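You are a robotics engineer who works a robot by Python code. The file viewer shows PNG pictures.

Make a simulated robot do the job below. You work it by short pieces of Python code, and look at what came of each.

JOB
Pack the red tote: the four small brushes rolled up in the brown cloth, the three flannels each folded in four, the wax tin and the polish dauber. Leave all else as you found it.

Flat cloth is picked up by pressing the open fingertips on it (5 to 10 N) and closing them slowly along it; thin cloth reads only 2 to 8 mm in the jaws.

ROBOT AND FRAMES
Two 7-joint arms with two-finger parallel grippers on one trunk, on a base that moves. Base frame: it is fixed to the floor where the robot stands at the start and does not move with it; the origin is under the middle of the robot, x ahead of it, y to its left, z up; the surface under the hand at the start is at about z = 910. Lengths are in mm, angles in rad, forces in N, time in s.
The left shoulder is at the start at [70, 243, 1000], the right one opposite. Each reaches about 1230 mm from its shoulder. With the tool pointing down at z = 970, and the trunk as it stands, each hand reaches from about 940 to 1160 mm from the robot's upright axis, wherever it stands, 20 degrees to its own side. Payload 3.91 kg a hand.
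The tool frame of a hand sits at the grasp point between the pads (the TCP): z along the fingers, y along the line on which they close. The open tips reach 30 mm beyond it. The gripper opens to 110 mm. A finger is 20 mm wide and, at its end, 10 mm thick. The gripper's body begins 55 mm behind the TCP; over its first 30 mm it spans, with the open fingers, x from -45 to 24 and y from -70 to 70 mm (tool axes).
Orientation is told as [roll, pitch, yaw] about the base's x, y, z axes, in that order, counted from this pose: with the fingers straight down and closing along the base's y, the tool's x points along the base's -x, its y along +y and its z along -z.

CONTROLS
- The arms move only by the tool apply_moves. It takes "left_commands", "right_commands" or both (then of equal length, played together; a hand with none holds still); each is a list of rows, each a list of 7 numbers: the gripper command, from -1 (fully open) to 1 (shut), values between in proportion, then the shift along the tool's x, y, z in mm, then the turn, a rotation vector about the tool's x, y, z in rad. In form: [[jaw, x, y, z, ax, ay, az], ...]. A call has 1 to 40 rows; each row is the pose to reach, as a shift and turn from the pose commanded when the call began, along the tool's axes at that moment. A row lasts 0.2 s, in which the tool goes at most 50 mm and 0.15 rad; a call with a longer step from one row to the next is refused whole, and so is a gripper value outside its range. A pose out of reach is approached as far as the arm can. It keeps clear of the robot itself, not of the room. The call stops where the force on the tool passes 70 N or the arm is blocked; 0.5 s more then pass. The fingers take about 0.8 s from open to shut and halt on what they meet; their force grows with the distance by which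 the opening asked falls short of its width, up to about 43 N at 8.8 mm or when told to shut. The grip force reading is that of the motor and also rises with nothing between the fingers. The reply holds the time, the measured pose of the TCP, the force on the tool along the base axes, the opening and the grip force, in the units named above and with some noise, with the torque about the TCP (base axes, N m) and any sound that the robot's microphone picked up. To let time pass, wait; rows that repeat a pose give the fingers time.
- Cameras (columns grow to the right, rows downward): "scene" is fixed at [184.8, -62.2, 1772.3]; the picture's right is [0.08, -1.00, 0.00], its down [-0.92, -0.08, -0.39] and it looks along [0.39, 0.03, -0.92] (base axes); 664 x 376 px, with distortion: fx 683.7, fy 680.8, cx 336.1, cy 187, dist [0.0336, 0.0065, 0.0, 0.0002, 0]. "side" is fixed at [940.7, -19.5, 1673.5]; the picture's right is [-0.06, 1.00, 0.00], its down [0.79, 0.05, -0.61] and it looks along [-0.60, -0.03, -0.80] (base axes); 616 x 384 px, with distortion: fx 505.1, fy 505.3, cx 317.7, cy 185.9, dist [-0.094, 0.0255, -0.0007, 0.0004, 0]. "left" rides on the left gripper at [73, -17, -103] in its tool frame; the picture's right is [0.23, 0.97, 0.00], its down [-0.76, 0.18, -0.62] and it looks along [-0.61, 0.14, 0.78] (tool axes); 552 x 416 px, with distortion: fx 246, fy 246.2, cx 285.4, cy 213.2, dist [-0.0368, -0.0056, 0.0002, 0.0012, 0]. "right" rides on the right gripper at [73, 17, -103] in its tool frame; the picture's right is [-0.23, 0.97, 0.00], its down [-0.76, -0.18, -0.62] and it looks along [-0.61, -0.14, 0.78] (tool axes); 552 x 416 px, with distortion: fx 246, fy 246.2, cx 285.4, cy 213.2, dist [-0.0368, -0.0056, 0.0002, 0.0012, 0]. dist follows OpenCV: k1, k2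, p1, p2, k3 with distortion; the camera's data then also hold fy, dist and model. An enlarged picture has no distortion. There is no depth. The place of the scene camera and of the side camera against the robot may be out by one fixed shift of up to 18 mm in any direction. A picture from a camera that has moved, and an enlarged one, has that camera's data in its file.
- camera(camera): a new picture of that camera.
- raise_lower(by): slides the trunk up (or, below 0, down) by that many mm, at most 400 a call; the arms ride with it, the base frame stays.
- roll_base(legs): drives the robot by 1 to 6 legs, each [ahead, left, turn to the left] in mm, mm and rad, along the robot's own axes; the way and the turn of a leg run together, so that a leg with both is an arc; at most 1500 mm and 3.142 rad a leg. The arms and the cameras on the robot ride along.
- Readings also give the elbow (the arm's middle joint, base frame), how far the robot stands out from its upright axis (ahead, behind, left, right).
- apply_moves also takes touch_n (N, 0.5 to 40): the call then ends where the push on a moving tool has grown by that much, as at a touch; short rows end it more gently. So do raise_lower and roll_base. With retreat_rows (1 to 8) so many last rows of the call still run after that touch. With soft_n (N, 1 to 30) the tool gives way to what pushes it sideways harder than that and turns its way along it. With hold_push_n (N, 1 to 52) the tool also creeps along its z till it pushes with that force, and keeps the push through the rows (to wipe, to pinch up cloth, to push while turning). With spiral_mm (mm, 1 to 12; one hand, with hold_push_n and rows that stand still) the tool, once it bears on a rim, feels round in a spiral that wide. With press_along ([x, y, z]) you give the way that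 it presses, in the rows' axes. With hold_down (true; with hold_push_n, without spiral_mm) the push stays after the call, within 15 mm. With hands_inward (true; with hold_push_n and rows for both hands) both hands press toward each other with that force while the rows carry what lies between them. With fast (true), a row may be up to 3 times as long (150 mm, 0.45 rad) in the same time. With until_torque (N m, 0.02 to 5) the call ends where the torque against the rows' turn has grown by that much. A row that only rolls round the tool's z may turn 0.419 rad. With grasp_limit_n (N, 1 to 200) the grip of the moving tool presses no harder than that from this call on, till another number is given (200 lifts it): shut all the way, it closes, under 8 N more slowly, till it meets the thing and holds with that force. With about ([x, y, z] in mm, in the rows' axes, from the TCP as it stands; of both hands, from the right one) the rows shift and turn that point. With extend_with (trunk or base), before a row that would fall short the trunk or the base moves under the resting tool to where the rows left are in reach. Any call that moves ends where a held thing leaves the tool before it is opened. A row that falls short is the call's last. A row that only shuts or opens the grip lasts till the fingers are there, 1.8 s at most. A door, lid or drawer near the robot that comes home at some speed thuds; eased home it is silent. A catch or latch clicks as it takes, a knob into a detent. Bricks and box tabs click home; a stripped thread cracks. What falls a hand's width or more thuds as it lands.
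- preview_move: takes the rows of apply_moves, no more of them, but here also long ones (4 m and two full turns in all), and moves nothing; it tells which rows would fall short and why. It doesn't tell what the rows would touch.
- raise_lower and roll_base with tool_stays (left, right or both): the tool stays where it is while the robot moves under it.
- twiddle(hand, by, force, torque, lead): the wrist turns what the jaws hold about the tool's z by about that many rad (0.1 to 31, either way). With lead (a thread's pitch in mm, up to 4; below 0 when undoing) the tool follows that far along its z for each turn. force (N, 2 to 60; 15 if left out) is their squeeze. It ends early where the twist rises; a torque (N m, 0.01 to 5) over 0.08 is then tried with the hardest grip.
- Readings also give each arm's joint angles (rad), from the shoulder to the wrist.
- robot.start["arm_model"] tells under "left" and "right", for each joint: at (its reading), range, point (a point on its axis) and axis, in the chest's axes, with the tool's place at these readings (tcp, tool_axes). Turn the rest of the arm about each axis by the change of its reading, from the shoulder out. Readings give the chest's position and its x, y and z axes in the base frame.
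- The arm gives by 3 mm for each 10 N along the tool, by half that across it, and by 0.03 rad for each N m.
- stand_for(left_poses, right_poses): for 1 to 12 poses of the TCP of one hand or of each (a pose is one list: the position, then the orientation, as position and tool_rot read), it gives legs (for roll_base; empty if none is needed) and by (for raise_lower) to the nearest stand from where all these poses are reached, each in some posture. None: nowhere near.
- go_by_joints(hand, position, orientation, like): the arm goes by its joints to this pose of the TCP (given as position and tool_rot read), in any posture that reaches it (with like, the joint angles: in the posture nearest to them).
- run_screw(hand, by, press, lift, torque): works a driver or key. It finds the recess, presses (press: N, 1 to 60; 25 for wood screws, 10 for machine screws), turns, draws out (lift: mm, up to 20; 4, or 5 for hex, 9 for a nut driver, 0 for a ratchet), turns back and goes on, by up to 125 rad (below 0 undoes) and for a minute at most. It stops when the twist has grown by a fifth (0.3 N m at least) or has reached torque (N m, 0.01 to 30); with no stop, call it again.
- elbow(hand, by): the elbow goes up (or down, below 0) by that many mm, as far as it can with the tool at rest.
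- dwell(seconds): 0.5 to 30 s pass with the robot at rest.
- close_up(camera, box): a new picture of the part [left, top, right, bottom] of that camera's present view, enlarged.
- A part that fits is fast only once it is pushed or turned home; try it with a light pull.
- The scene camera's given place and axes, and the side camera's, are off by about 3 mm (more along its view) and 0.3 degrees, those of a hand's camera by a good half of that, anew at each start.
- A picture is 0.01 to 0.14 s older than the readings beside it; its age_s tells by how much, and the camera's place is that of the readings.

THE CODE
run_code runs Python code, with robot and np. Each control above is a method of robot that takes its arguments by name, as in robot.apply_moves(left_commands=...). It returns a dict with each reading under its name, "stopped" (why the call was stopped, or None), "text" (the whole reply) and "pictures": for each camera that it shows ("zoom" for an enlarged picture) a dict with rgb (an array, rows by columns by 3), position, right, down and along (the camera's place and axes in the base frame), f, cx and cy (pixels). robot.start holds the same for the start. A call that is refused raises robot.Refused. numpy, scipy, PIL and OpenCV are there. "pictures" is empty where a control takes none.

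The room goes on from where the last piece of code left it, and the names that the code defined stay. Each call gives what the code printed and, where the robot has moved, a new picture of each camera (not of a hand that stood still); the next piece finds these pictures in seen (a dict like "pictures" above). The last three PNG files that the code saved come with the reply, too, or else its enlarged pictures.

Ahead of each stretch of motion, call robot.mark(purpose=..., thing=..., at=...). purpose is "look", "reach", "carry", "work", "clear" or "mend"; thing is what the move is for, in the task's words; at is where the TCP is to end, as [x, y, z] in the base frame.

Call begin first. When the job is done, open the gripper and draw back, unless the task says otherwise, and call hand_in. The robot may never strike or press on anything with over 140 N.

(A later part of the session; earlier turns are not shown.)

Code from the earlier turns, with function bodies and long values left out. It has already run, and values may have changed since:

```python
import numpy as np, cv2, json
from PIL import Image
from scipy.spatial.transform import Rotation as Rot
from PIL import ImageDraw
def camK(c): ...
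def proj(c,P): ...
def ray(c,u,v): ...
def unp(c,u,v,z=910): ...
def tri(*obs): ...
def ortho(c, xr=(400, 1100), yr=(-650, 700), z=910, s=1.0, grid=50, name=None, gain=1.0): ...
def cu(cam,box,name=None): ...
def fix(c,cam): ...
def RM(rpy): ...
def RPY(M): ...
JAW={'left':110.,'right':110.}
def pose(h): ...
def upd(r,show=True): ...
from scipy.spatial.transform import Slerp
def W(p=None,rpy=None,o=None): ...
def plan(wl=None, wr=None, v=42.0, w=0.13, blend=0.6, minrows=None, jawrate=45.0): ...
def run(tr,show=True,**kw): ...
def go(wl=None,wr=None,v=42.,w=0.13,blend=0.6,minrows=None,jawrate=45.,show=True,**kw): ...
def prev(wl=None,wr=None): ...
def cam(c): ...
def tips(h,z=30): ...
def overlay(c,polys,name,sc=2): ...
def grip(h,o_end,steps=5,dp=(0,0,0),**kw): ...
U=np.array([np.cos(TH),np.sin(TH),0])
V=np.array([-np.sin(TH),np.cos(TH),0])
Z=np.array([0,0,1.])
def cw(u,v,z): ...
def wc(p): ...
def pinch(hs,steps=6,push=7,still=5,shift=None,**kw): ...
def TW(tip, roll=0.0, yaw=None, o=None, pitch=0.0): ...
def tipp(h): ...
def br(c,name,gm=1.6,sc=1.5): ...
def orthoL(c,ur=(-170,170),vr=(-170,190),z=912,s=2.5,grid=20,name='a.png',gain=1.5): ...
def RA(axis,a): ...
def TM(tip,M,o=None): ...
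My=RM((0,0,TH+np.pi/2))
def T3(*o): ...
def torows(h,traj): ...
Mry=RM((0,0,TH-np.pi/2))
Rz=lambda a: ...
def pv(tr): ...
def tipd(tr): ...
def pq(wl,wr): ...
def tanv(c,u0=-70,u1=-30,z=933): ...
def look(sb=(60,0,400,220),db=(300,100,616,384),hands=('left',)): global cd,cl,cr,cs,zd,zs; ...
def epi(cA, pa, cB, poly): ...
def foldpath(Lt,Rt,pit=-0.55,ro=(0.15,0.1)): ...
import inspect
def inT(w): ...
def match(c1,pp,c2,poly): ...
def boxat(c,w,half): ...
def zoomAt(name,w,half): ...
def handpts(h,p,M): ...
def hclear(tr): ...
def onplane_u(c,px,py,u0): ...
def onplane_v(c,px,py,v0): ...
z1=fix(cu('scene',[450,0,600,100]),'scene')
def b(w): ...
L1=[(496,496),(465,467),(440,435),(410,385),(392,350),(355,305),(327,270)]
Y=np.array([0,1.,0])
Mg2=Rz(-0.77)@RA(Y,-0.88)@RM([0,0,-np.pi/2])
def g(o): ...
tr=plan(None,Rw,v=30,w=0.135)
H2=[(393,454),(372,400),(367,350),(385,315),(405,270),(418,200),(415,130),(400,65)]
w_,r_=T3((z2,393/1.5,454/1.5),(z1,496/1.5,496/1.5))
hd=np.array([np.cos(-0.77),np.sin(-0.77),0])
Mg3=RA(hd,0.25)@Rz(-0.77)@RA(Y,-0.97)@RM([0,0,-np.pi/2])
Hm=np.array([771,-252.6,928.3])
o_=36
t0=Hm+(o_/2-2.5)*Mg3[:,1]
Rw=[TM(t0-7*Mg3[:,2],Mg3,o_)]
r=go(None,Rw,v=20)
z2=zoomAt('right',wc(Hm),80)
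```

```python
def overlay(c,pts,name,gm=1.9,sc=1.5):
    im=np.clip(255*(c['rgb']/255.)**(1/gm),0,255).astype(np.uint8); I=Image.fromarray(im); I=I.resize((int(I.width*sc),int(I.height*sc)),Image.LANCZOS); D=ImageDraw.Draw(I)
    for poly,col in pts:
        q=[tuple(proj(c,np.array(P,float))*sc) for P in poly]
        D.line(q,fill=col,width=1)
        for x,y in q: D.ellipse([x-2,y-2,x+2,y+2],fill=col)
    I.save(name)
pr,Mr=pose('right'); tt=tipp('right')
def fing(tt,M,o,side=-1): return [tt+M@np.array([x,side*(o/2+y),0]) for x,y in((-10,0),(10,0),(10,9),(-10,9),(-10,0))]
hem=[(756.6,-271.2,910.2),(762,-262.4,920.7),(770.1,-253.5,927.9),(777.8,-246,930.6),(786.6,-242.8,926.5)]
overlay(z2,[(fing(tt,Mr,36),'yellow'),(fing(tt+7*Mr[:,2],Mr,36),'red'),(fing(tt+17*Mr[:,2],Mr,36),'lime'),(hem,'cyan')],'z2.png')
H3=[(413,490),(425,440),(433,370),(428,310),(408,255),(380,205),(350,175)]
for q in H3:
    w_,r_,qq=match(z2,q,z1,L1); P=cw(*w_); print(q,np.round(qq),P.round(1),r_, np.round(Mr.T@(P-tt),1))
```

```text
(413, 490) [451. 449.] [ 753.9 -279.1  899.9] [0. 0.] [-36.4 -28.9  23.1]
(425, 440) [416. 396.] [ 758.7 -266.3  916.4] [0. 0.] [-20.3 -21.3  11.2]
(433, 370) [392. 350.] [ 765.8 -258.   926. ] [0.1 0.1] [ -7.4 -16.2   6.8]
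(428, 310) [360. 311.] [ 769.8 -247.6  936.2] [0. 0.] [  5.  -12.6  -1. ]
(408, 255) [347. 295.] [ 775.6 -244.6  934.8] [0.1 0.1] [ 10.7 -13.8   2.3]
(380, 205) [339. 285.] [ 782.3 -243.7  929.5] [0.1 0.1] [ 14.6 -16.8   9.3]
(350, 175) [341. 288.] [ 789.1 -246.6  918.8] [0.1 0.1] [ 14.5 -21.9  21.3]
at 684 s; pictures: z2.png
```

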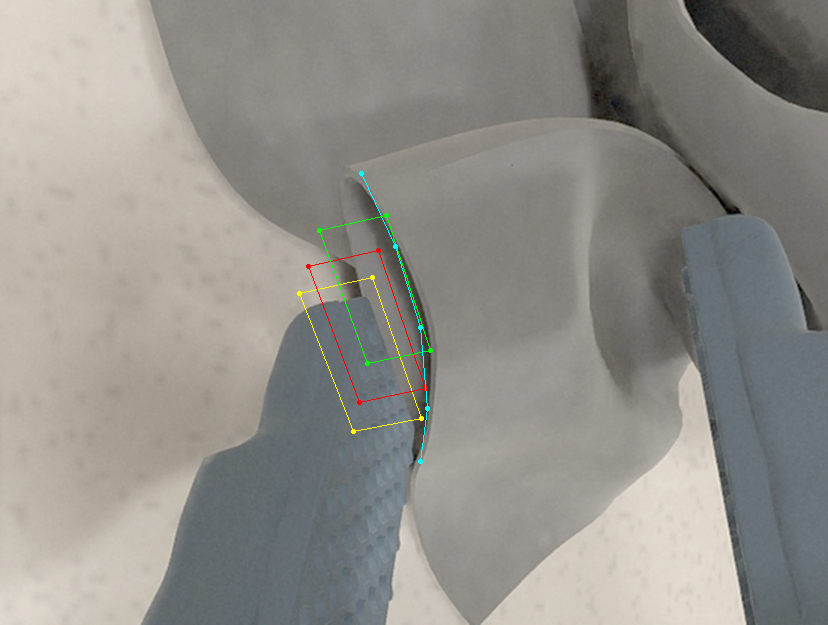

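```python
t1=tt+17*Mr[:,2]+1.5*Mr[:,1]+3*hd
Rw=[TM(t1,Mg3,35),TM(t1+2*hd,Mg3,0)]
robot.mark(purpose='reach',thing='grey flannel',at=Rw[-1][0].round().tolist())
r=go(None,Rw,v=10,minrows=[2,3],blend=0.3,touch_n=12)
z2=zoomAt('right',wc(Hm),90); br(z2,'z2.png',1.9,1.5)
```

```text
t=686.4 stop=None
 left: [589.8, 394.7, 1089.6] rot [-0.002, -0.004, 1.665] F [-0.3, 0.5, 0.2] open 28.4 grip 0.0
 right: [764.5, -257.0, 952.3] rot [0.972, 0.253, -2.342] F [1.5, 1.9, -0.5] open 1.8 grip 42.8
at 686 s; pictures: scene, right, side, z2.png
```

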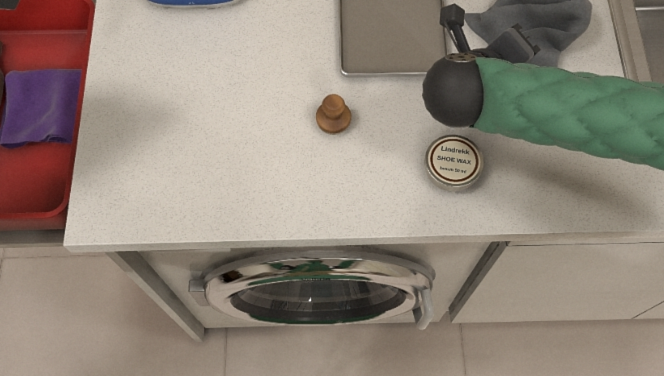

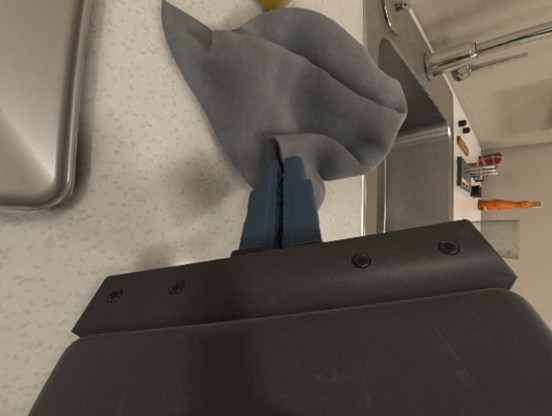

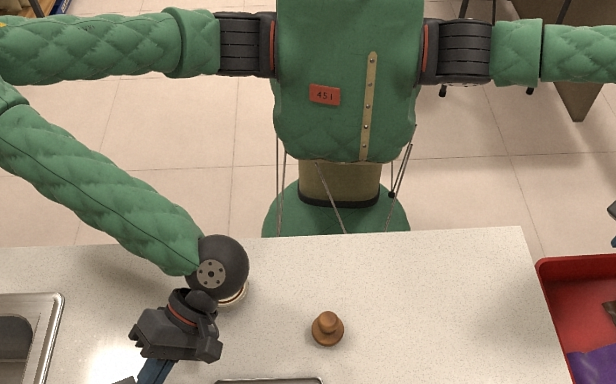

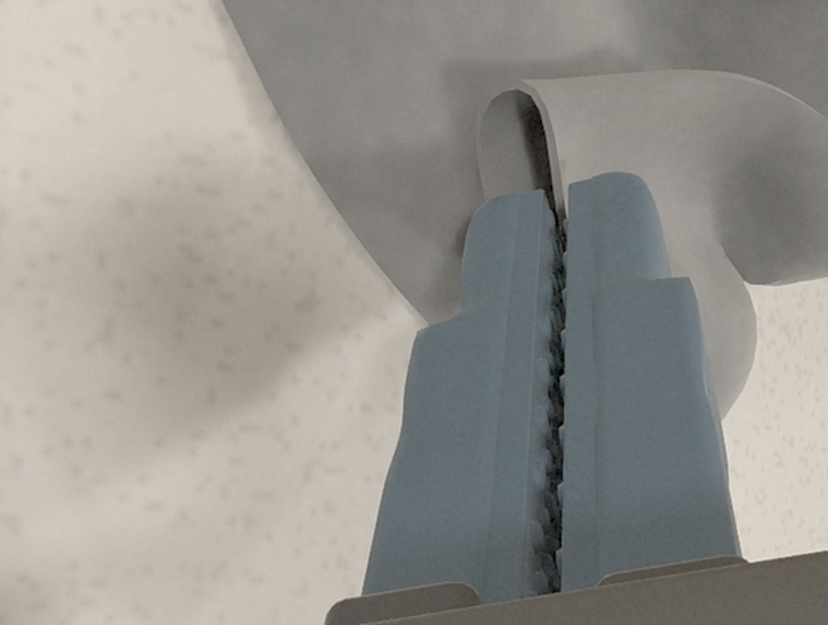

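```python
Mq=RA(U,0.35)@Mry
Mm=Slerp([0,1],Rot.from_matrix([Mg3,Mq]))([0.3,0.75]).as_matrix()
Rw=[TM([782,-268,1030],Mm[0],0),TM([775,-255,1240],Mm[1],0),TM([720,-170,1322],Mq,0),TM(cw(-70,-70,1322),Mq,0)]
tr=plan(None,Rw,v=38,w=0.12); print(len(tr['right'])); r=pv(tr)
if 'every row' in r['text']:
    robot.mark(purpose='carry',thing='grey flannel',at=Rw[-1][0].round().tolist())
    r=run(tr); look(sb=(60,0,400,240),db=(300,0,560,260),hands=('right',))
```

```text
23
every row is in reach
t=691.5 stop=None
 left: [590.0, 394.3, 1090.0] rot [-0.002, -0.004, 1.665] F [-0.3, 0.0, 0.3] open 28.4 grip 0.2
 right: [579.5, 82.0, 1351.4] rot [0.004, 0.349, -1.477] F [0.1, -0.8, 0.1] open 1.7 grip 42.7
at 692 s; pictures: scene, right, side, zs.png, zd.png, zr.png
```

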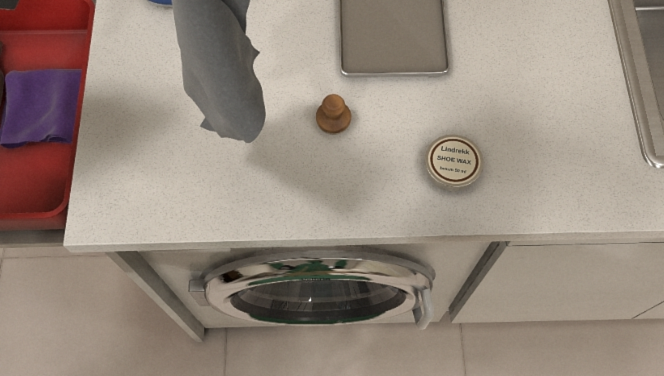

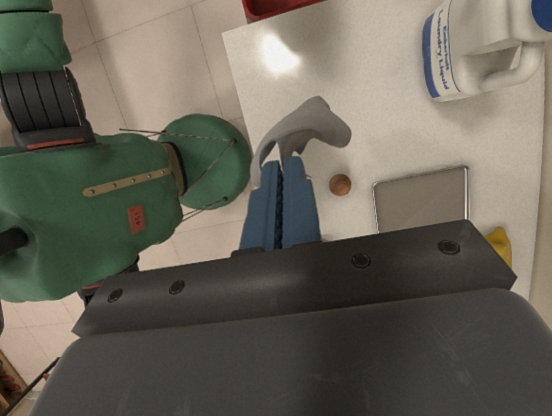

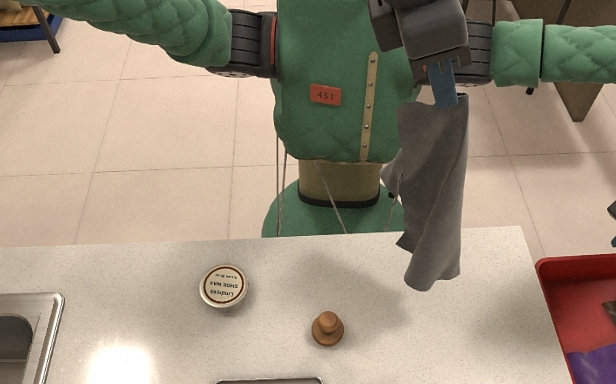

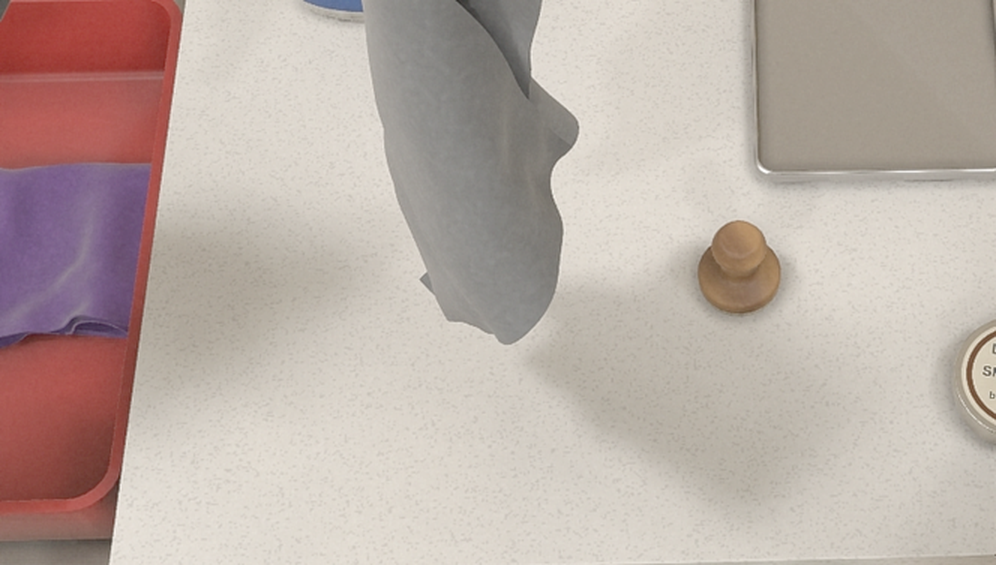

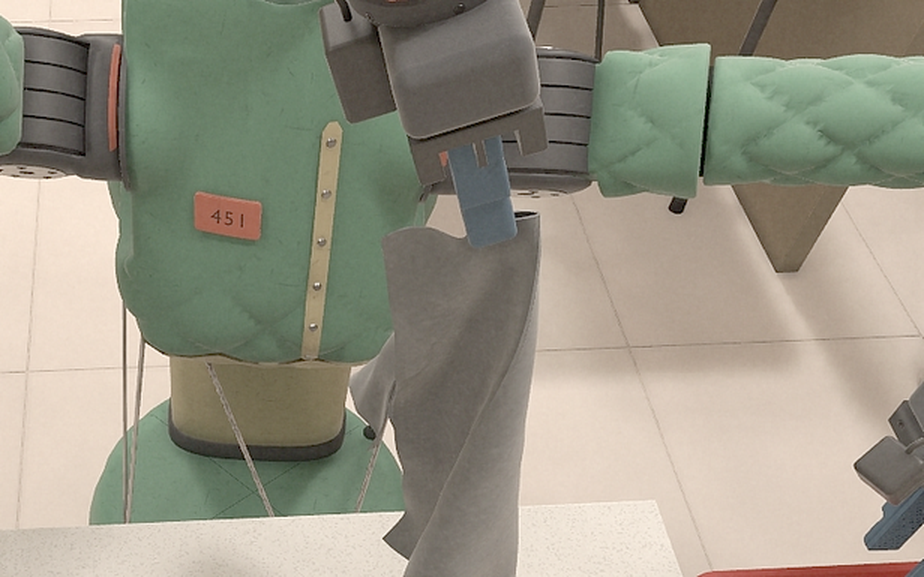

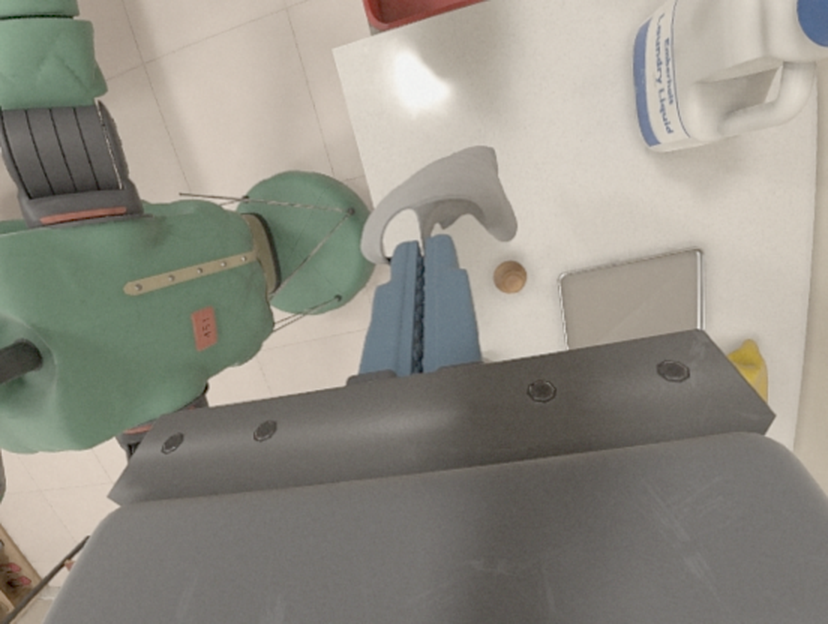

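```python
z1=fix(cu('scene',[160,0,320,150]),'scene'); z3=fix(cu('side',[350,90,500,300]),'side'); z2=cu('right',[220,80,370,200])
br(z1,'z1.png',1.7,1.5); br(z3,'z3.png',1.7,1.5); br(z2,'z2.png',1.7,1.3)
```

```text
at 696 s; pictures: z1.png, z3.png, z2.png
```

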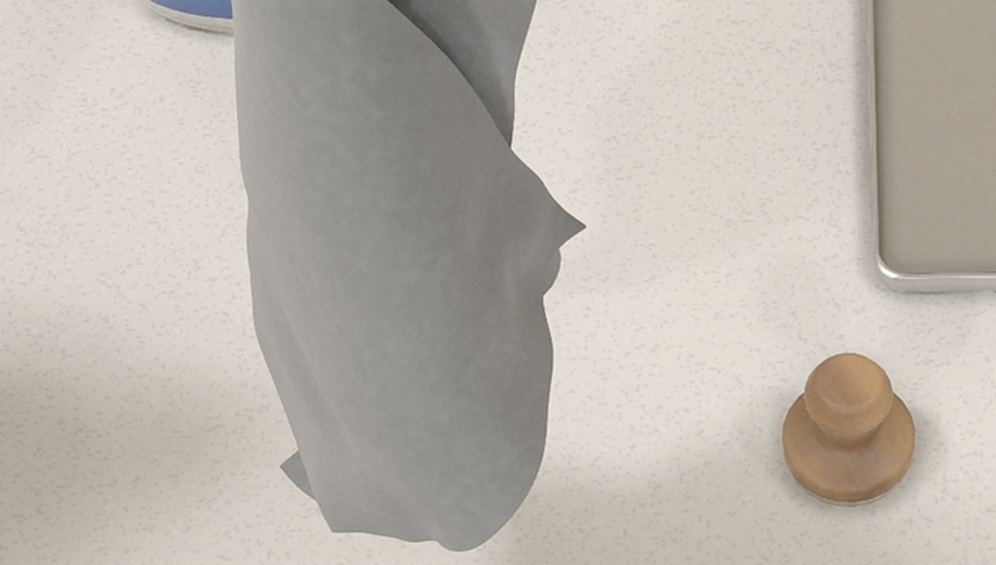

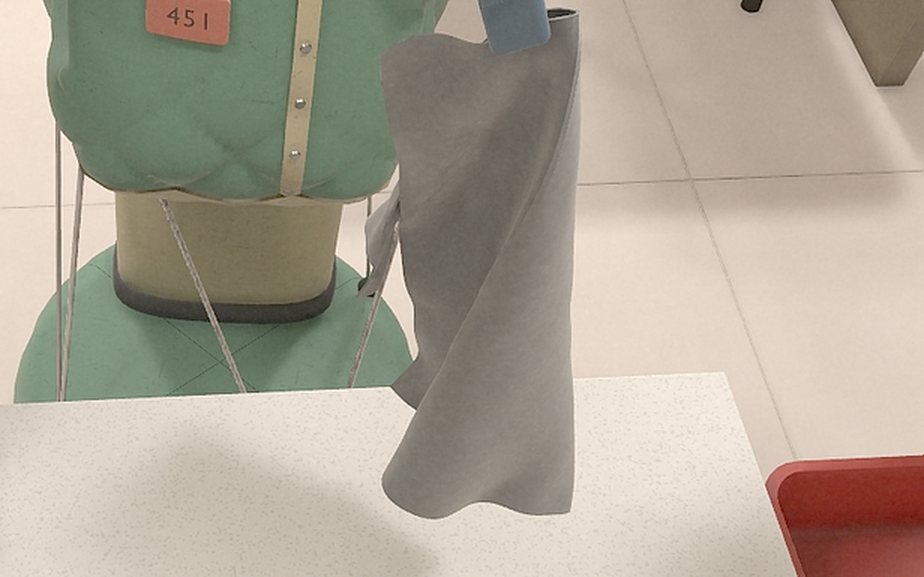

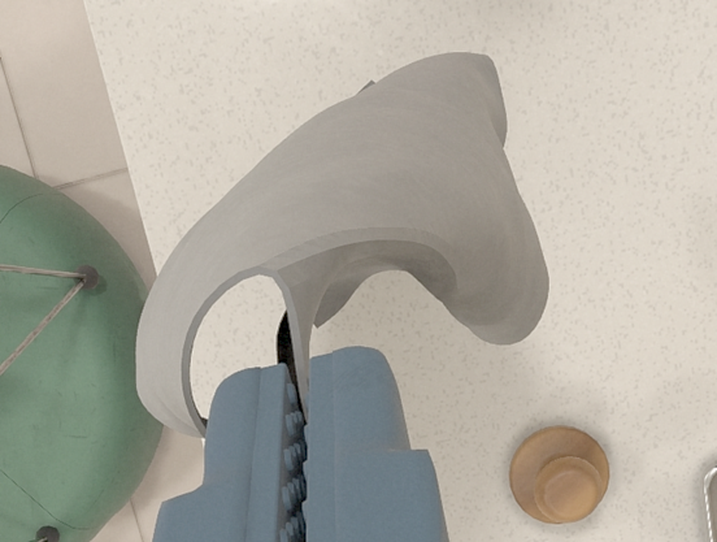

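```python
z3b=fix(cu('side',[365,140,425,215]),'side'); br(z3b,'z3.png',1.7,1.5)
z1b=fix(cu('scene',[215,15,295,85]),'scene'); br(z1b,'z1.png',1.7,1.5)
print(T3((z1,586/1.5,227/1.5),(z3,360/1.5,293/1.5)), wc(tipp('right')))
print('c4?',T3((z1,280/1.5,467/1.5),(z3,392/1.5,388/1.5)), T3((z1,332/1.5,532/1.5),(z3,392/1.5,388/1.5)), 'c3?',T3((z1,280/1.5,467/1.5),(z3,570/1.5,513/1.5)))
```

```text
(array([ -70. , -112.1, 1168.4]), array([0.3, 0.3])) [ -69.3  -70.5 1323.2]
c4? (array([ -90.3,  -44.1, 1062.5]), array([36.2, 36.2])) (array([-101.5,  -48.2, 1040.8]), array([27.7, 27.7])) c3? (array([-45.3,  16.7, 988.4]), array([5.1, 5.1]))
at 696 s; pictures: z3.png, z1.png
```

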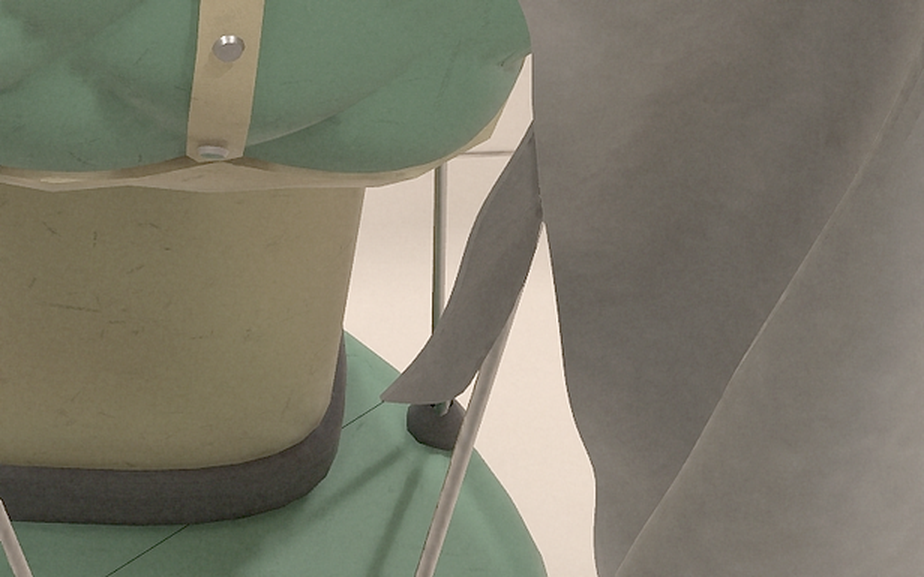

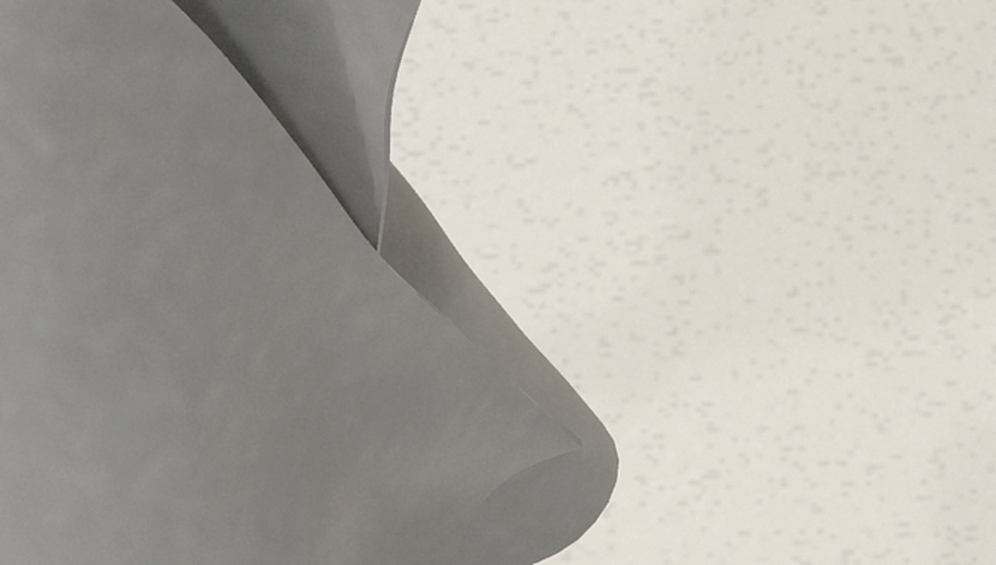

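```python
MLg=Rz(0.7)@RA(U,-1.1)@My
c2e=cw(-65,-25,1130); hovL=c2e-125*MLg[:,2]
pl,Ml=pose('left'); Ms=Slerp([0,1],Rot.from_matrix([Ml,MLg]))([0.35,0.75]).as_matrix()
Rw=[TM(cw(-62,-66,1305),RA(U,0.28)@Rz(-0.9)@Mry,0),TM(cw(-55,-62,1292),RA(U,0.2)@Rz(-1.9)@Mry,0),TM(cw(-50,-60,1285),RA(U,0.15)@Rz(-2.8)@Mry,0)]
Lw=[TM(cw(-70,190,1110),Ms[0],28),TM(cw(-115,120,1160),Ms[1],28),TM(hovL,MLg,28)]
tr=plan(Lw,Rw,v=30,w=0.115,blend=1.2); print(len(tr['right']),hclear(tr)); r=pv(tr)
if 'every row' in r['text'] and 'short' not in r['text']:
    robot.mark(purpose='reach',thing='grey flannel',at=Lw[-1][0].round().tolist())
    r=run(tr)
    import time; time.sleep(3)
    z1=fix(cu('scene',[120,0,320,170]),'scene'); z3=fix(cu('side',[350,90,550,300]),'side'); z2=cam('left')
    br(z1,'z1.png',1.7,1.5); br(z3,'z3.png',1.7,1.5); br(z2,'z2.png',1.7,1.5)
```

```text
30 [234. 233. 231. 227. 225. 223. 222. 222. 220. 217. 211. 205. 202. 201.
 196. 188. 180. 175. 173. 173. 175. 179. 182. 188. 193. 188. 183. 180.
 178. 178.]
every row is in reach
t=702.9 stop=None
 left: [479.7, 235.4, 1200.8] rot [0.0, 1.1, 2.368] F [0.1, 0.6, 0.6] open 28.4 grip 0.1
 right: [596.8, 99.8, 1314.7] rot [-0.049, -0.145, 2.012] F [-0.1, -0.6, -0.2] open 1.7 grip 43.1
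at 705 s; pictures: scene, right, left, side, z1.png, z3.png, z2.png
```

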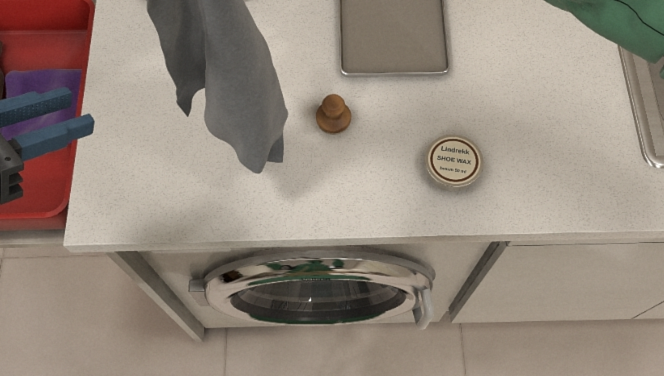

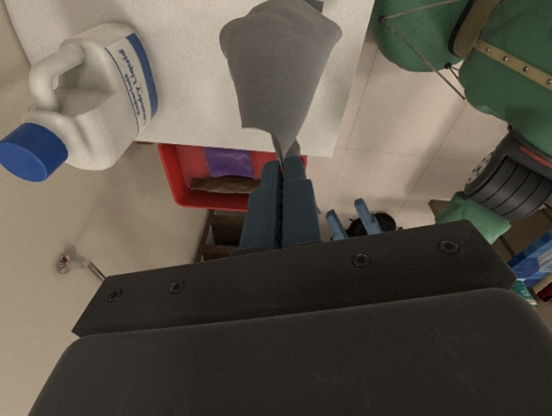

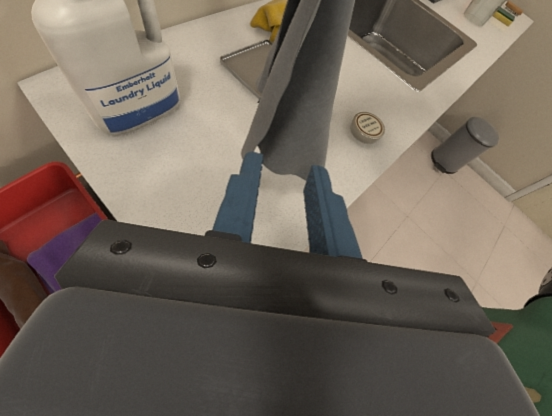

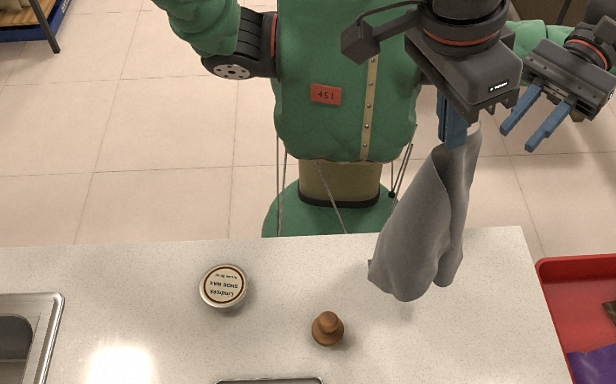

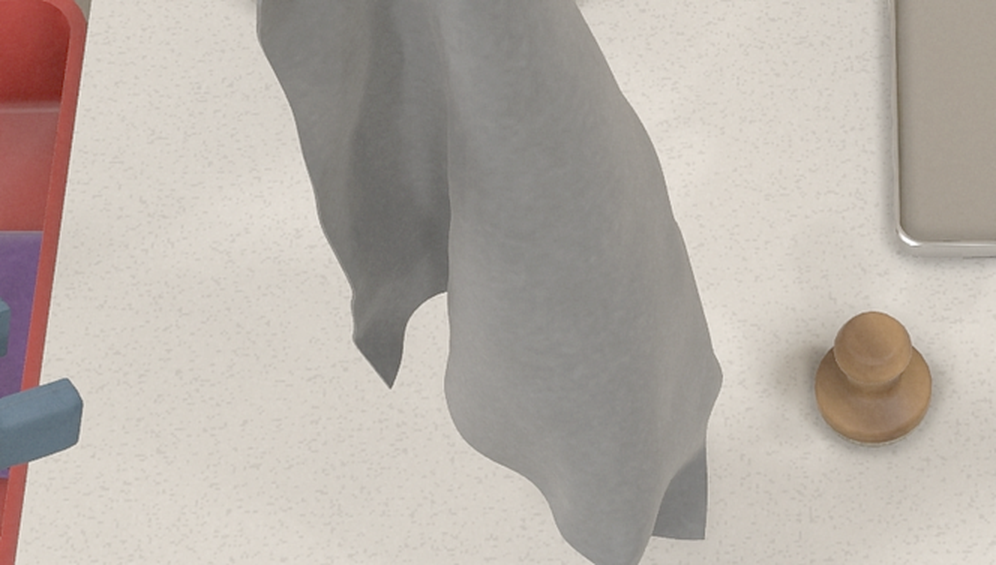

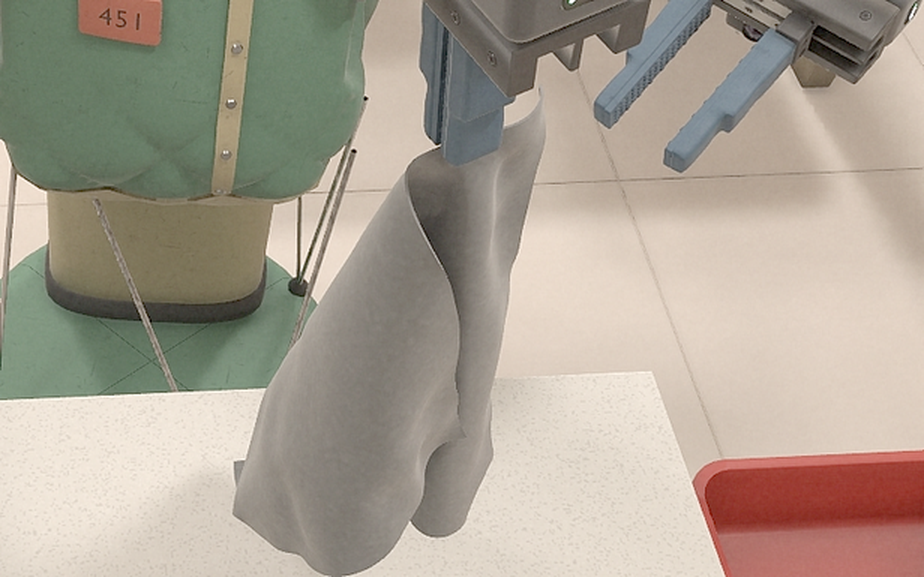

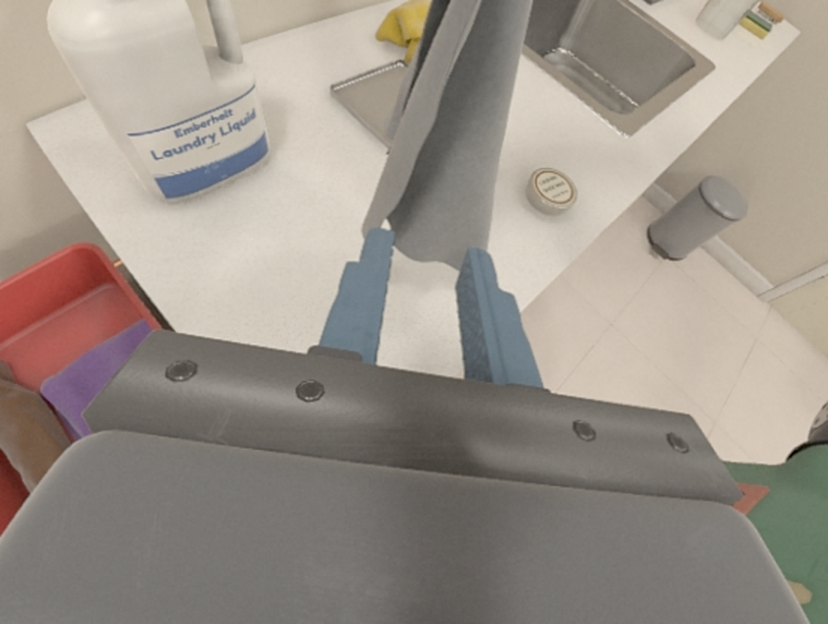

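```python
time.sleep(3)
z3=fix(cu('side',[400,180,500,300]),'side'); z2=cu('left',[200,20,380,200]); z1=fix(cu('scene',[130,0,290,130]),'scene'); z4=cu('right',[200,0,370,170])
br(z3,'z3.png',1.7,1.5); br(z2,'z2.png',1.7,1.5); br(z4,'z4.png',1.7,1.5)
```

```text
at 705 s; pictures: z3.png, z2.png, z4.png
```

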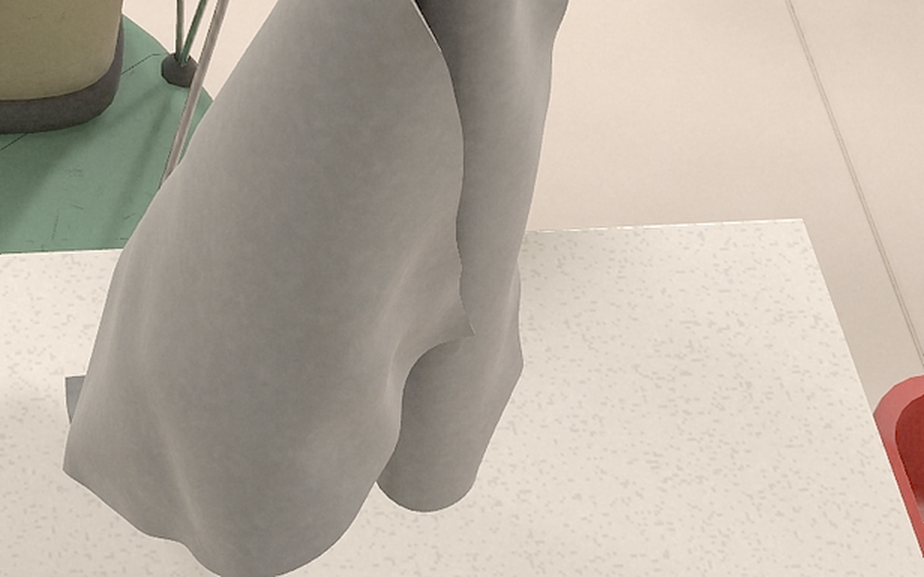

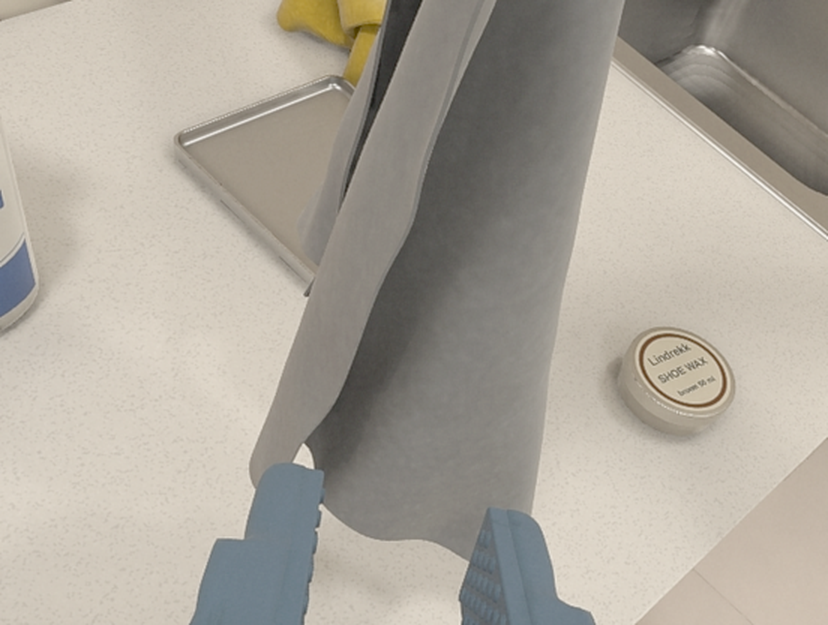

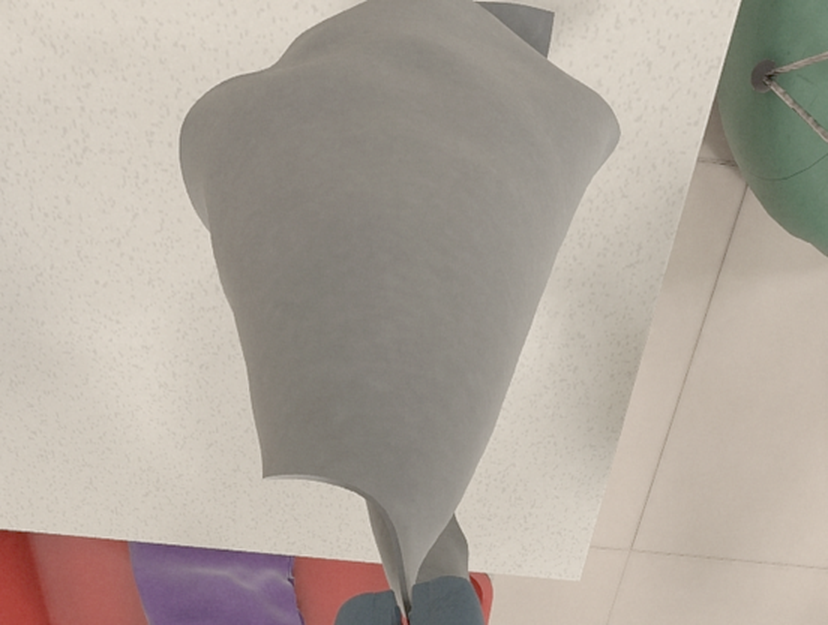

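```python
print('c2',T3((z3,474/1.5,334/1.5),(z2,305/1.5,295/1.5)))
print('lobe bottom',T3((z3,430/1.5,510/1.5),(z2,256/1.5,485/1.5)))
E3=[(474,334),(462,295),(457,240),(463,150),(445,60),(415,0)]
E2=[(305,295),(320,255),(340,200),(360,130),(375,70),(385,0)]
for q in E3: print('hem',q,match(z3,q,z2,E2))
S3=[(430,510),(440,400),(470,300),(490,150),(500,0)]
for q in ((255,460),(285,370),(320,260),(360,150),(400,50)):
    pass
br(z1,'z1.png',1.7,1.5)
print('c4',T3((z3,522/1.5,368/1.5),(z2,340/1.5,395/1.5)), wc(tipp('right')), wc(tipp('left')))
```

```text
c2 (array([ -23.9,  -25.9, 1109.5]), array([1.4, 1.4]))
lobe bottom (array([ -20.4,  -16.3, 1007.1]), array([3.1, 3.1]))
hem (474, 334) (array([ -21.4,  -28.9, 1115.6]), array([0., 0.]), array([313.57142857, 272.14285714]))
hem (462, 295) (array([ -20.9,  -36.8, 1137.2]), array([0.1, 0.1]), array([338.57142857, 203.92857143]))
hem (457, 240) (array([ -18.3,  -45.3, 1168.5]), array([0., 0.]), array([370.71428571,  87.14285714]))
hem (463, 150) (array([ -24.6,  -44.4, 1193.8]), array([4.3, 4.3]), array([385.,   0.]))
hem (445, 60) (array([ -38.6,  -40.9, 1202.3]), array([12.9, 12.9]), array([385.,   0.]))
hem (415, 0) (array([ -47.2,  -41.8, 1207.4]), array([20.3, 20.3]), array([385.,   0.]))
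c4 (array([ -38. ,  -15.3, 1082.7]), array([12.5, 12.5])) [ -50.7  -60.1 1285.1] [-137.    61.  1187.2]
at 705 s; pictures: z1.png
```

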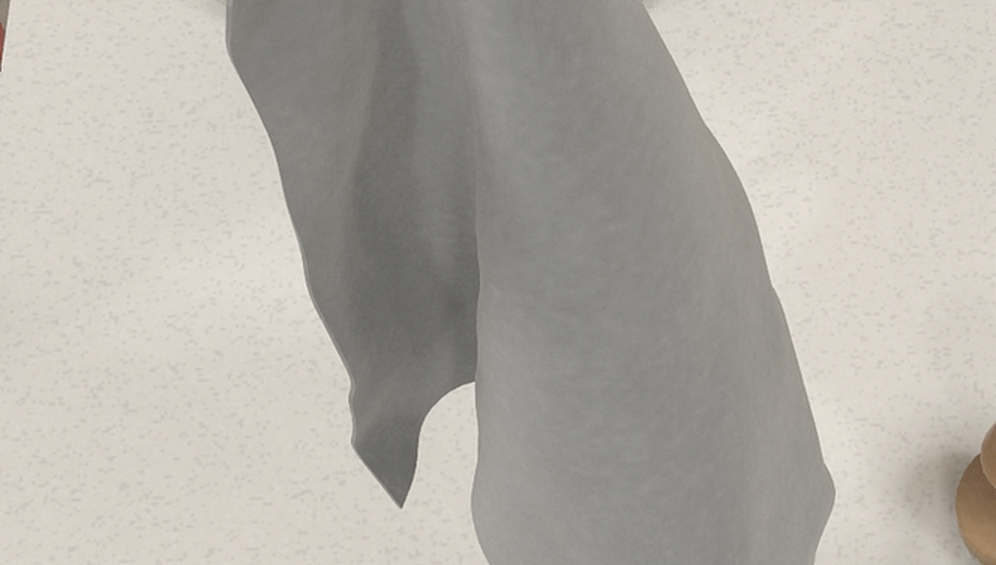

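```python
MLg=Rz(-0.12)@RA(U,-1.22)@My
c2=cw(-23,-27,1111); pl,Ml=pose('left'); Ms=Slerp([0,1],Rot.from_matrix([Ml,MLg]))([0.6]).as_matrix()
Lw=[TM(cw(-60,55,1150),Ms[0],24),TM(c2+MLg@np.array([5,0,-35.]),MLg,22)]
tr=plan(Lw,None,v=25,w=0.12); r=pv(tr)
if 'every row' in r['text']:
    robot.mark(purpose='reach',thing='grey flannel',at=Lw[-1][0].round().tolist())
    r=run(tr)
    z2=zoomAt('left',wc(c2),75); z3=zoomAt('side',wc(c2),52); br(z3,'z3.png',1.7,1.5); br(z2,'z2.png',1.7,1.5)
```

```text
every row is in reach
t=707.8 stop=None
 left: [621.3, 199.1, 1138.2] rot [0.016, 1.223, 1.562] F [0.0, 0.4, 0.1] open 22.4 grip 0.0
 right: [596.0, 100.1, 1315.2] rot [-0.049, -0.145, 2.012] F [-0.3, -0.7, -0.3] open 1.7 grip 42.6
at 708 s; pictures: scene, left, side, z3.png, z2.png
```

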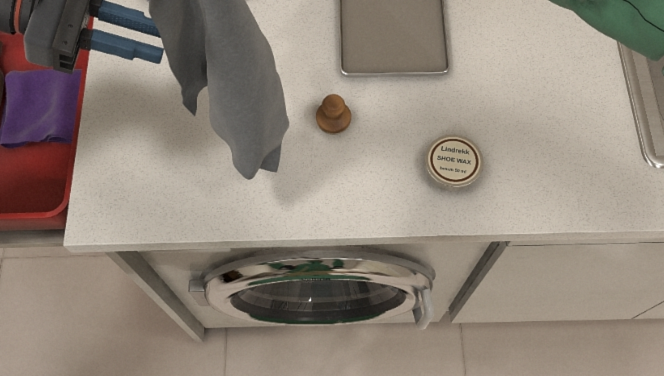

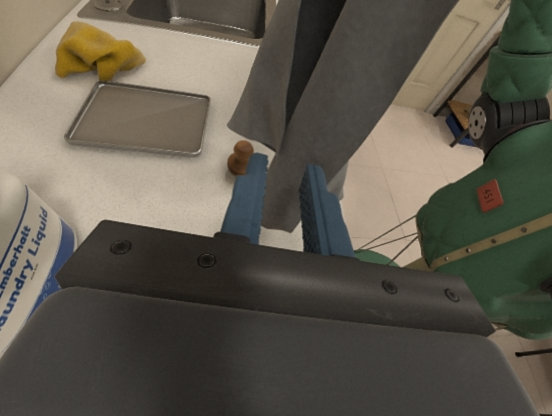

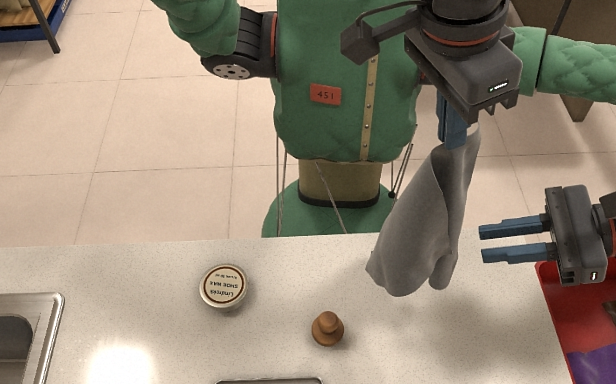

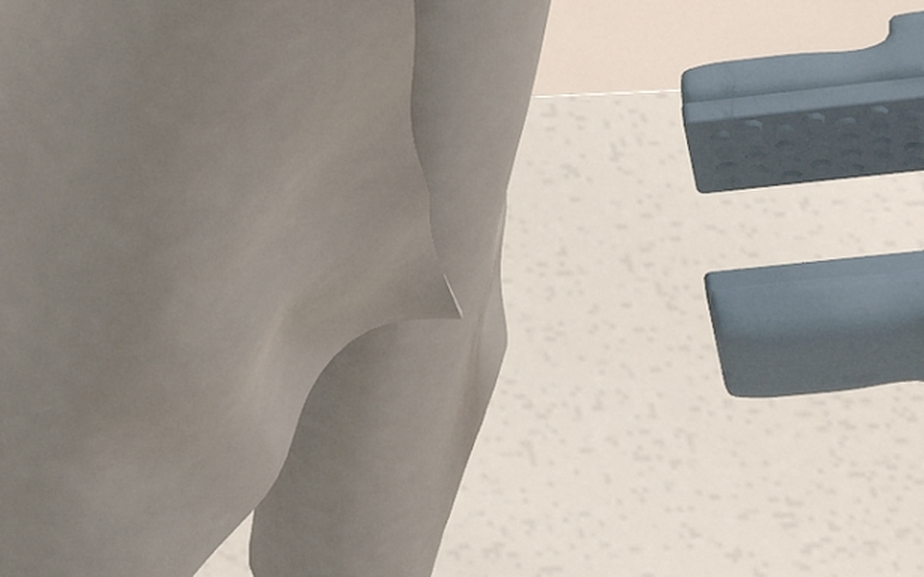

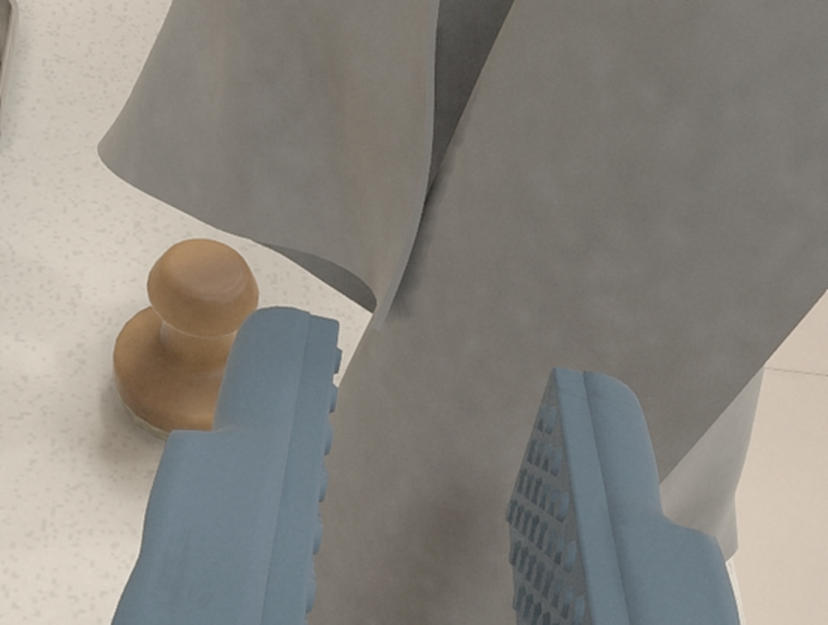

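```python
print(T3((z3,462/1.5,318/1.5),(z2,381/1.5,330/1.5)))
tr_=tipp('right'); Mr2=Rz(-2.95)@RA(U,0.38)@Mry
Rw=[TM(tr_-8*V-15*Z,Mr2,0)]
tr=plan(None,Rw,v=10,w=0.06,blend=1.0); r=pv(tr)
pl,Ml=pose('left'); print(hclear({'left':[(pl,Ml)]*len(tr['right']),'right':tr['right']}))
if 'every row' in r['text']:
    robot.mark(purpose='work',thing='grey flannel',at=Rw[-1][0].round().tolist())
    r=run(tr); time.sleep(3.4)
    z2=zoomAt('left',wc(c2),110); z3=zoomAt('side',wc(c2),70); br(z3,'z3.png',1.7,1.5); br(z2,'z2.png',1.7,1.5)
```

```text
(array([ -18.7,  -27.2, 1108.5]), array([0.7, 0.7]))
every row is in reach
[156. 154. 150. 146. 140. 135. 130. 125. 120. 114. 110. 107. 105. 105.]
t=713.2 stop=None
 left: [621.8, 199.1, 1137.8] rot [0.016, 1.223, 1.564] F [0.3, 0.1, 0.5] open 22.4 grip 0.0
 right: [593.9, 106.8, 1297.9] rot [0.002, 0.382, 1.859] F [-0.1, 0.6, -0.8] open 1.7 grip 43.0
at 715 s; pictures: scene, right, side, z3.png, z2.png
```

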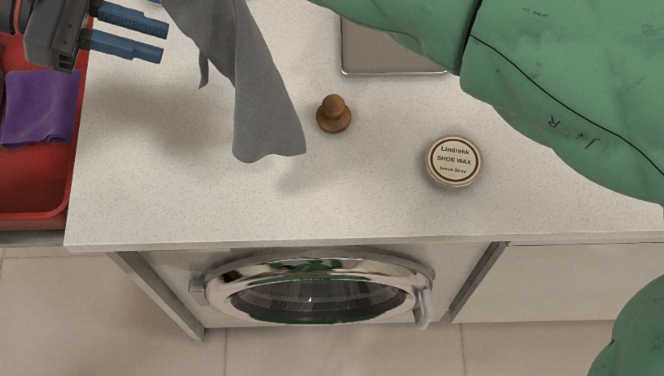

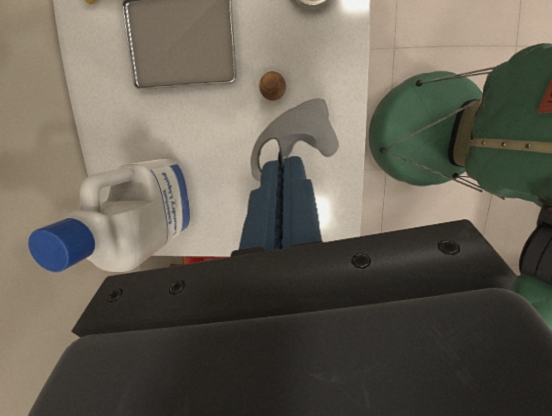

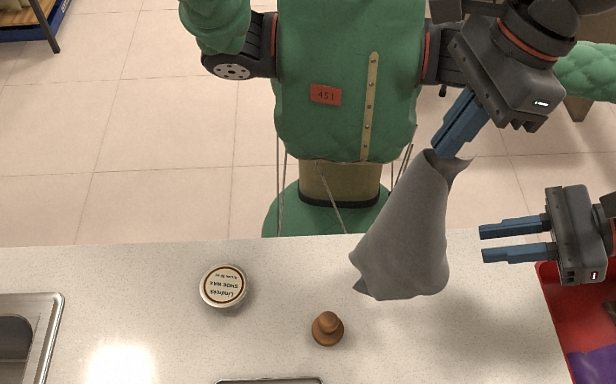

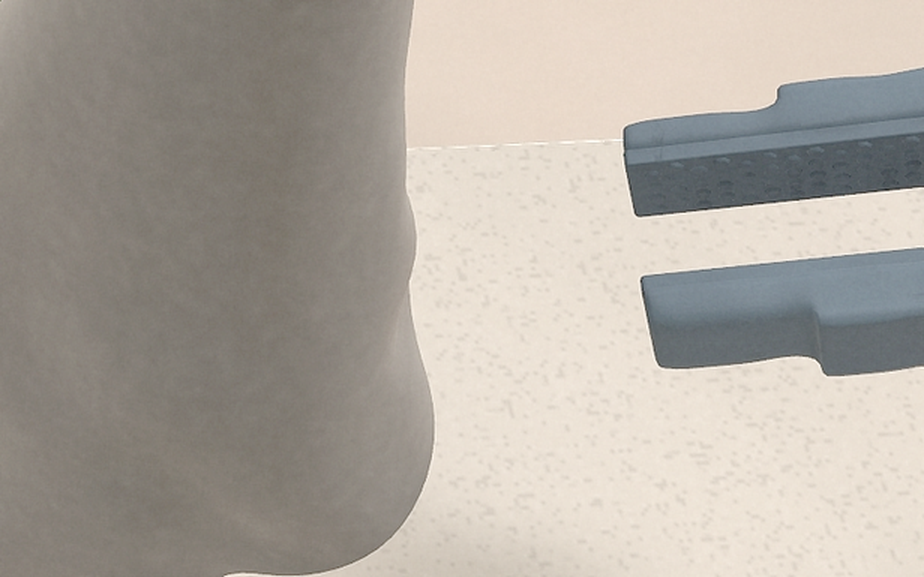

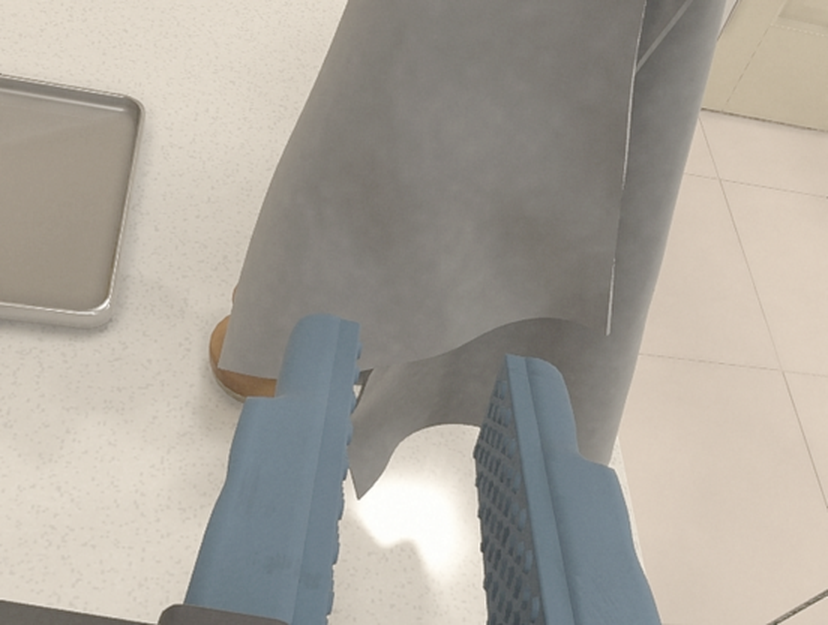

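```python
z1=fix(cu('scene',[150,0,290,110]),'scene'); br(z1,'z1.png',1.7,1.5); z2=zoomAt('left',wc(c2),110); br(z2,'z2.png',1.7,1.5); cl=cam('left'); br(cl,'zl.png',1.7,1.5)
```

```text
at 715 s; pictures: z1.png, z2.png, zl.png
```

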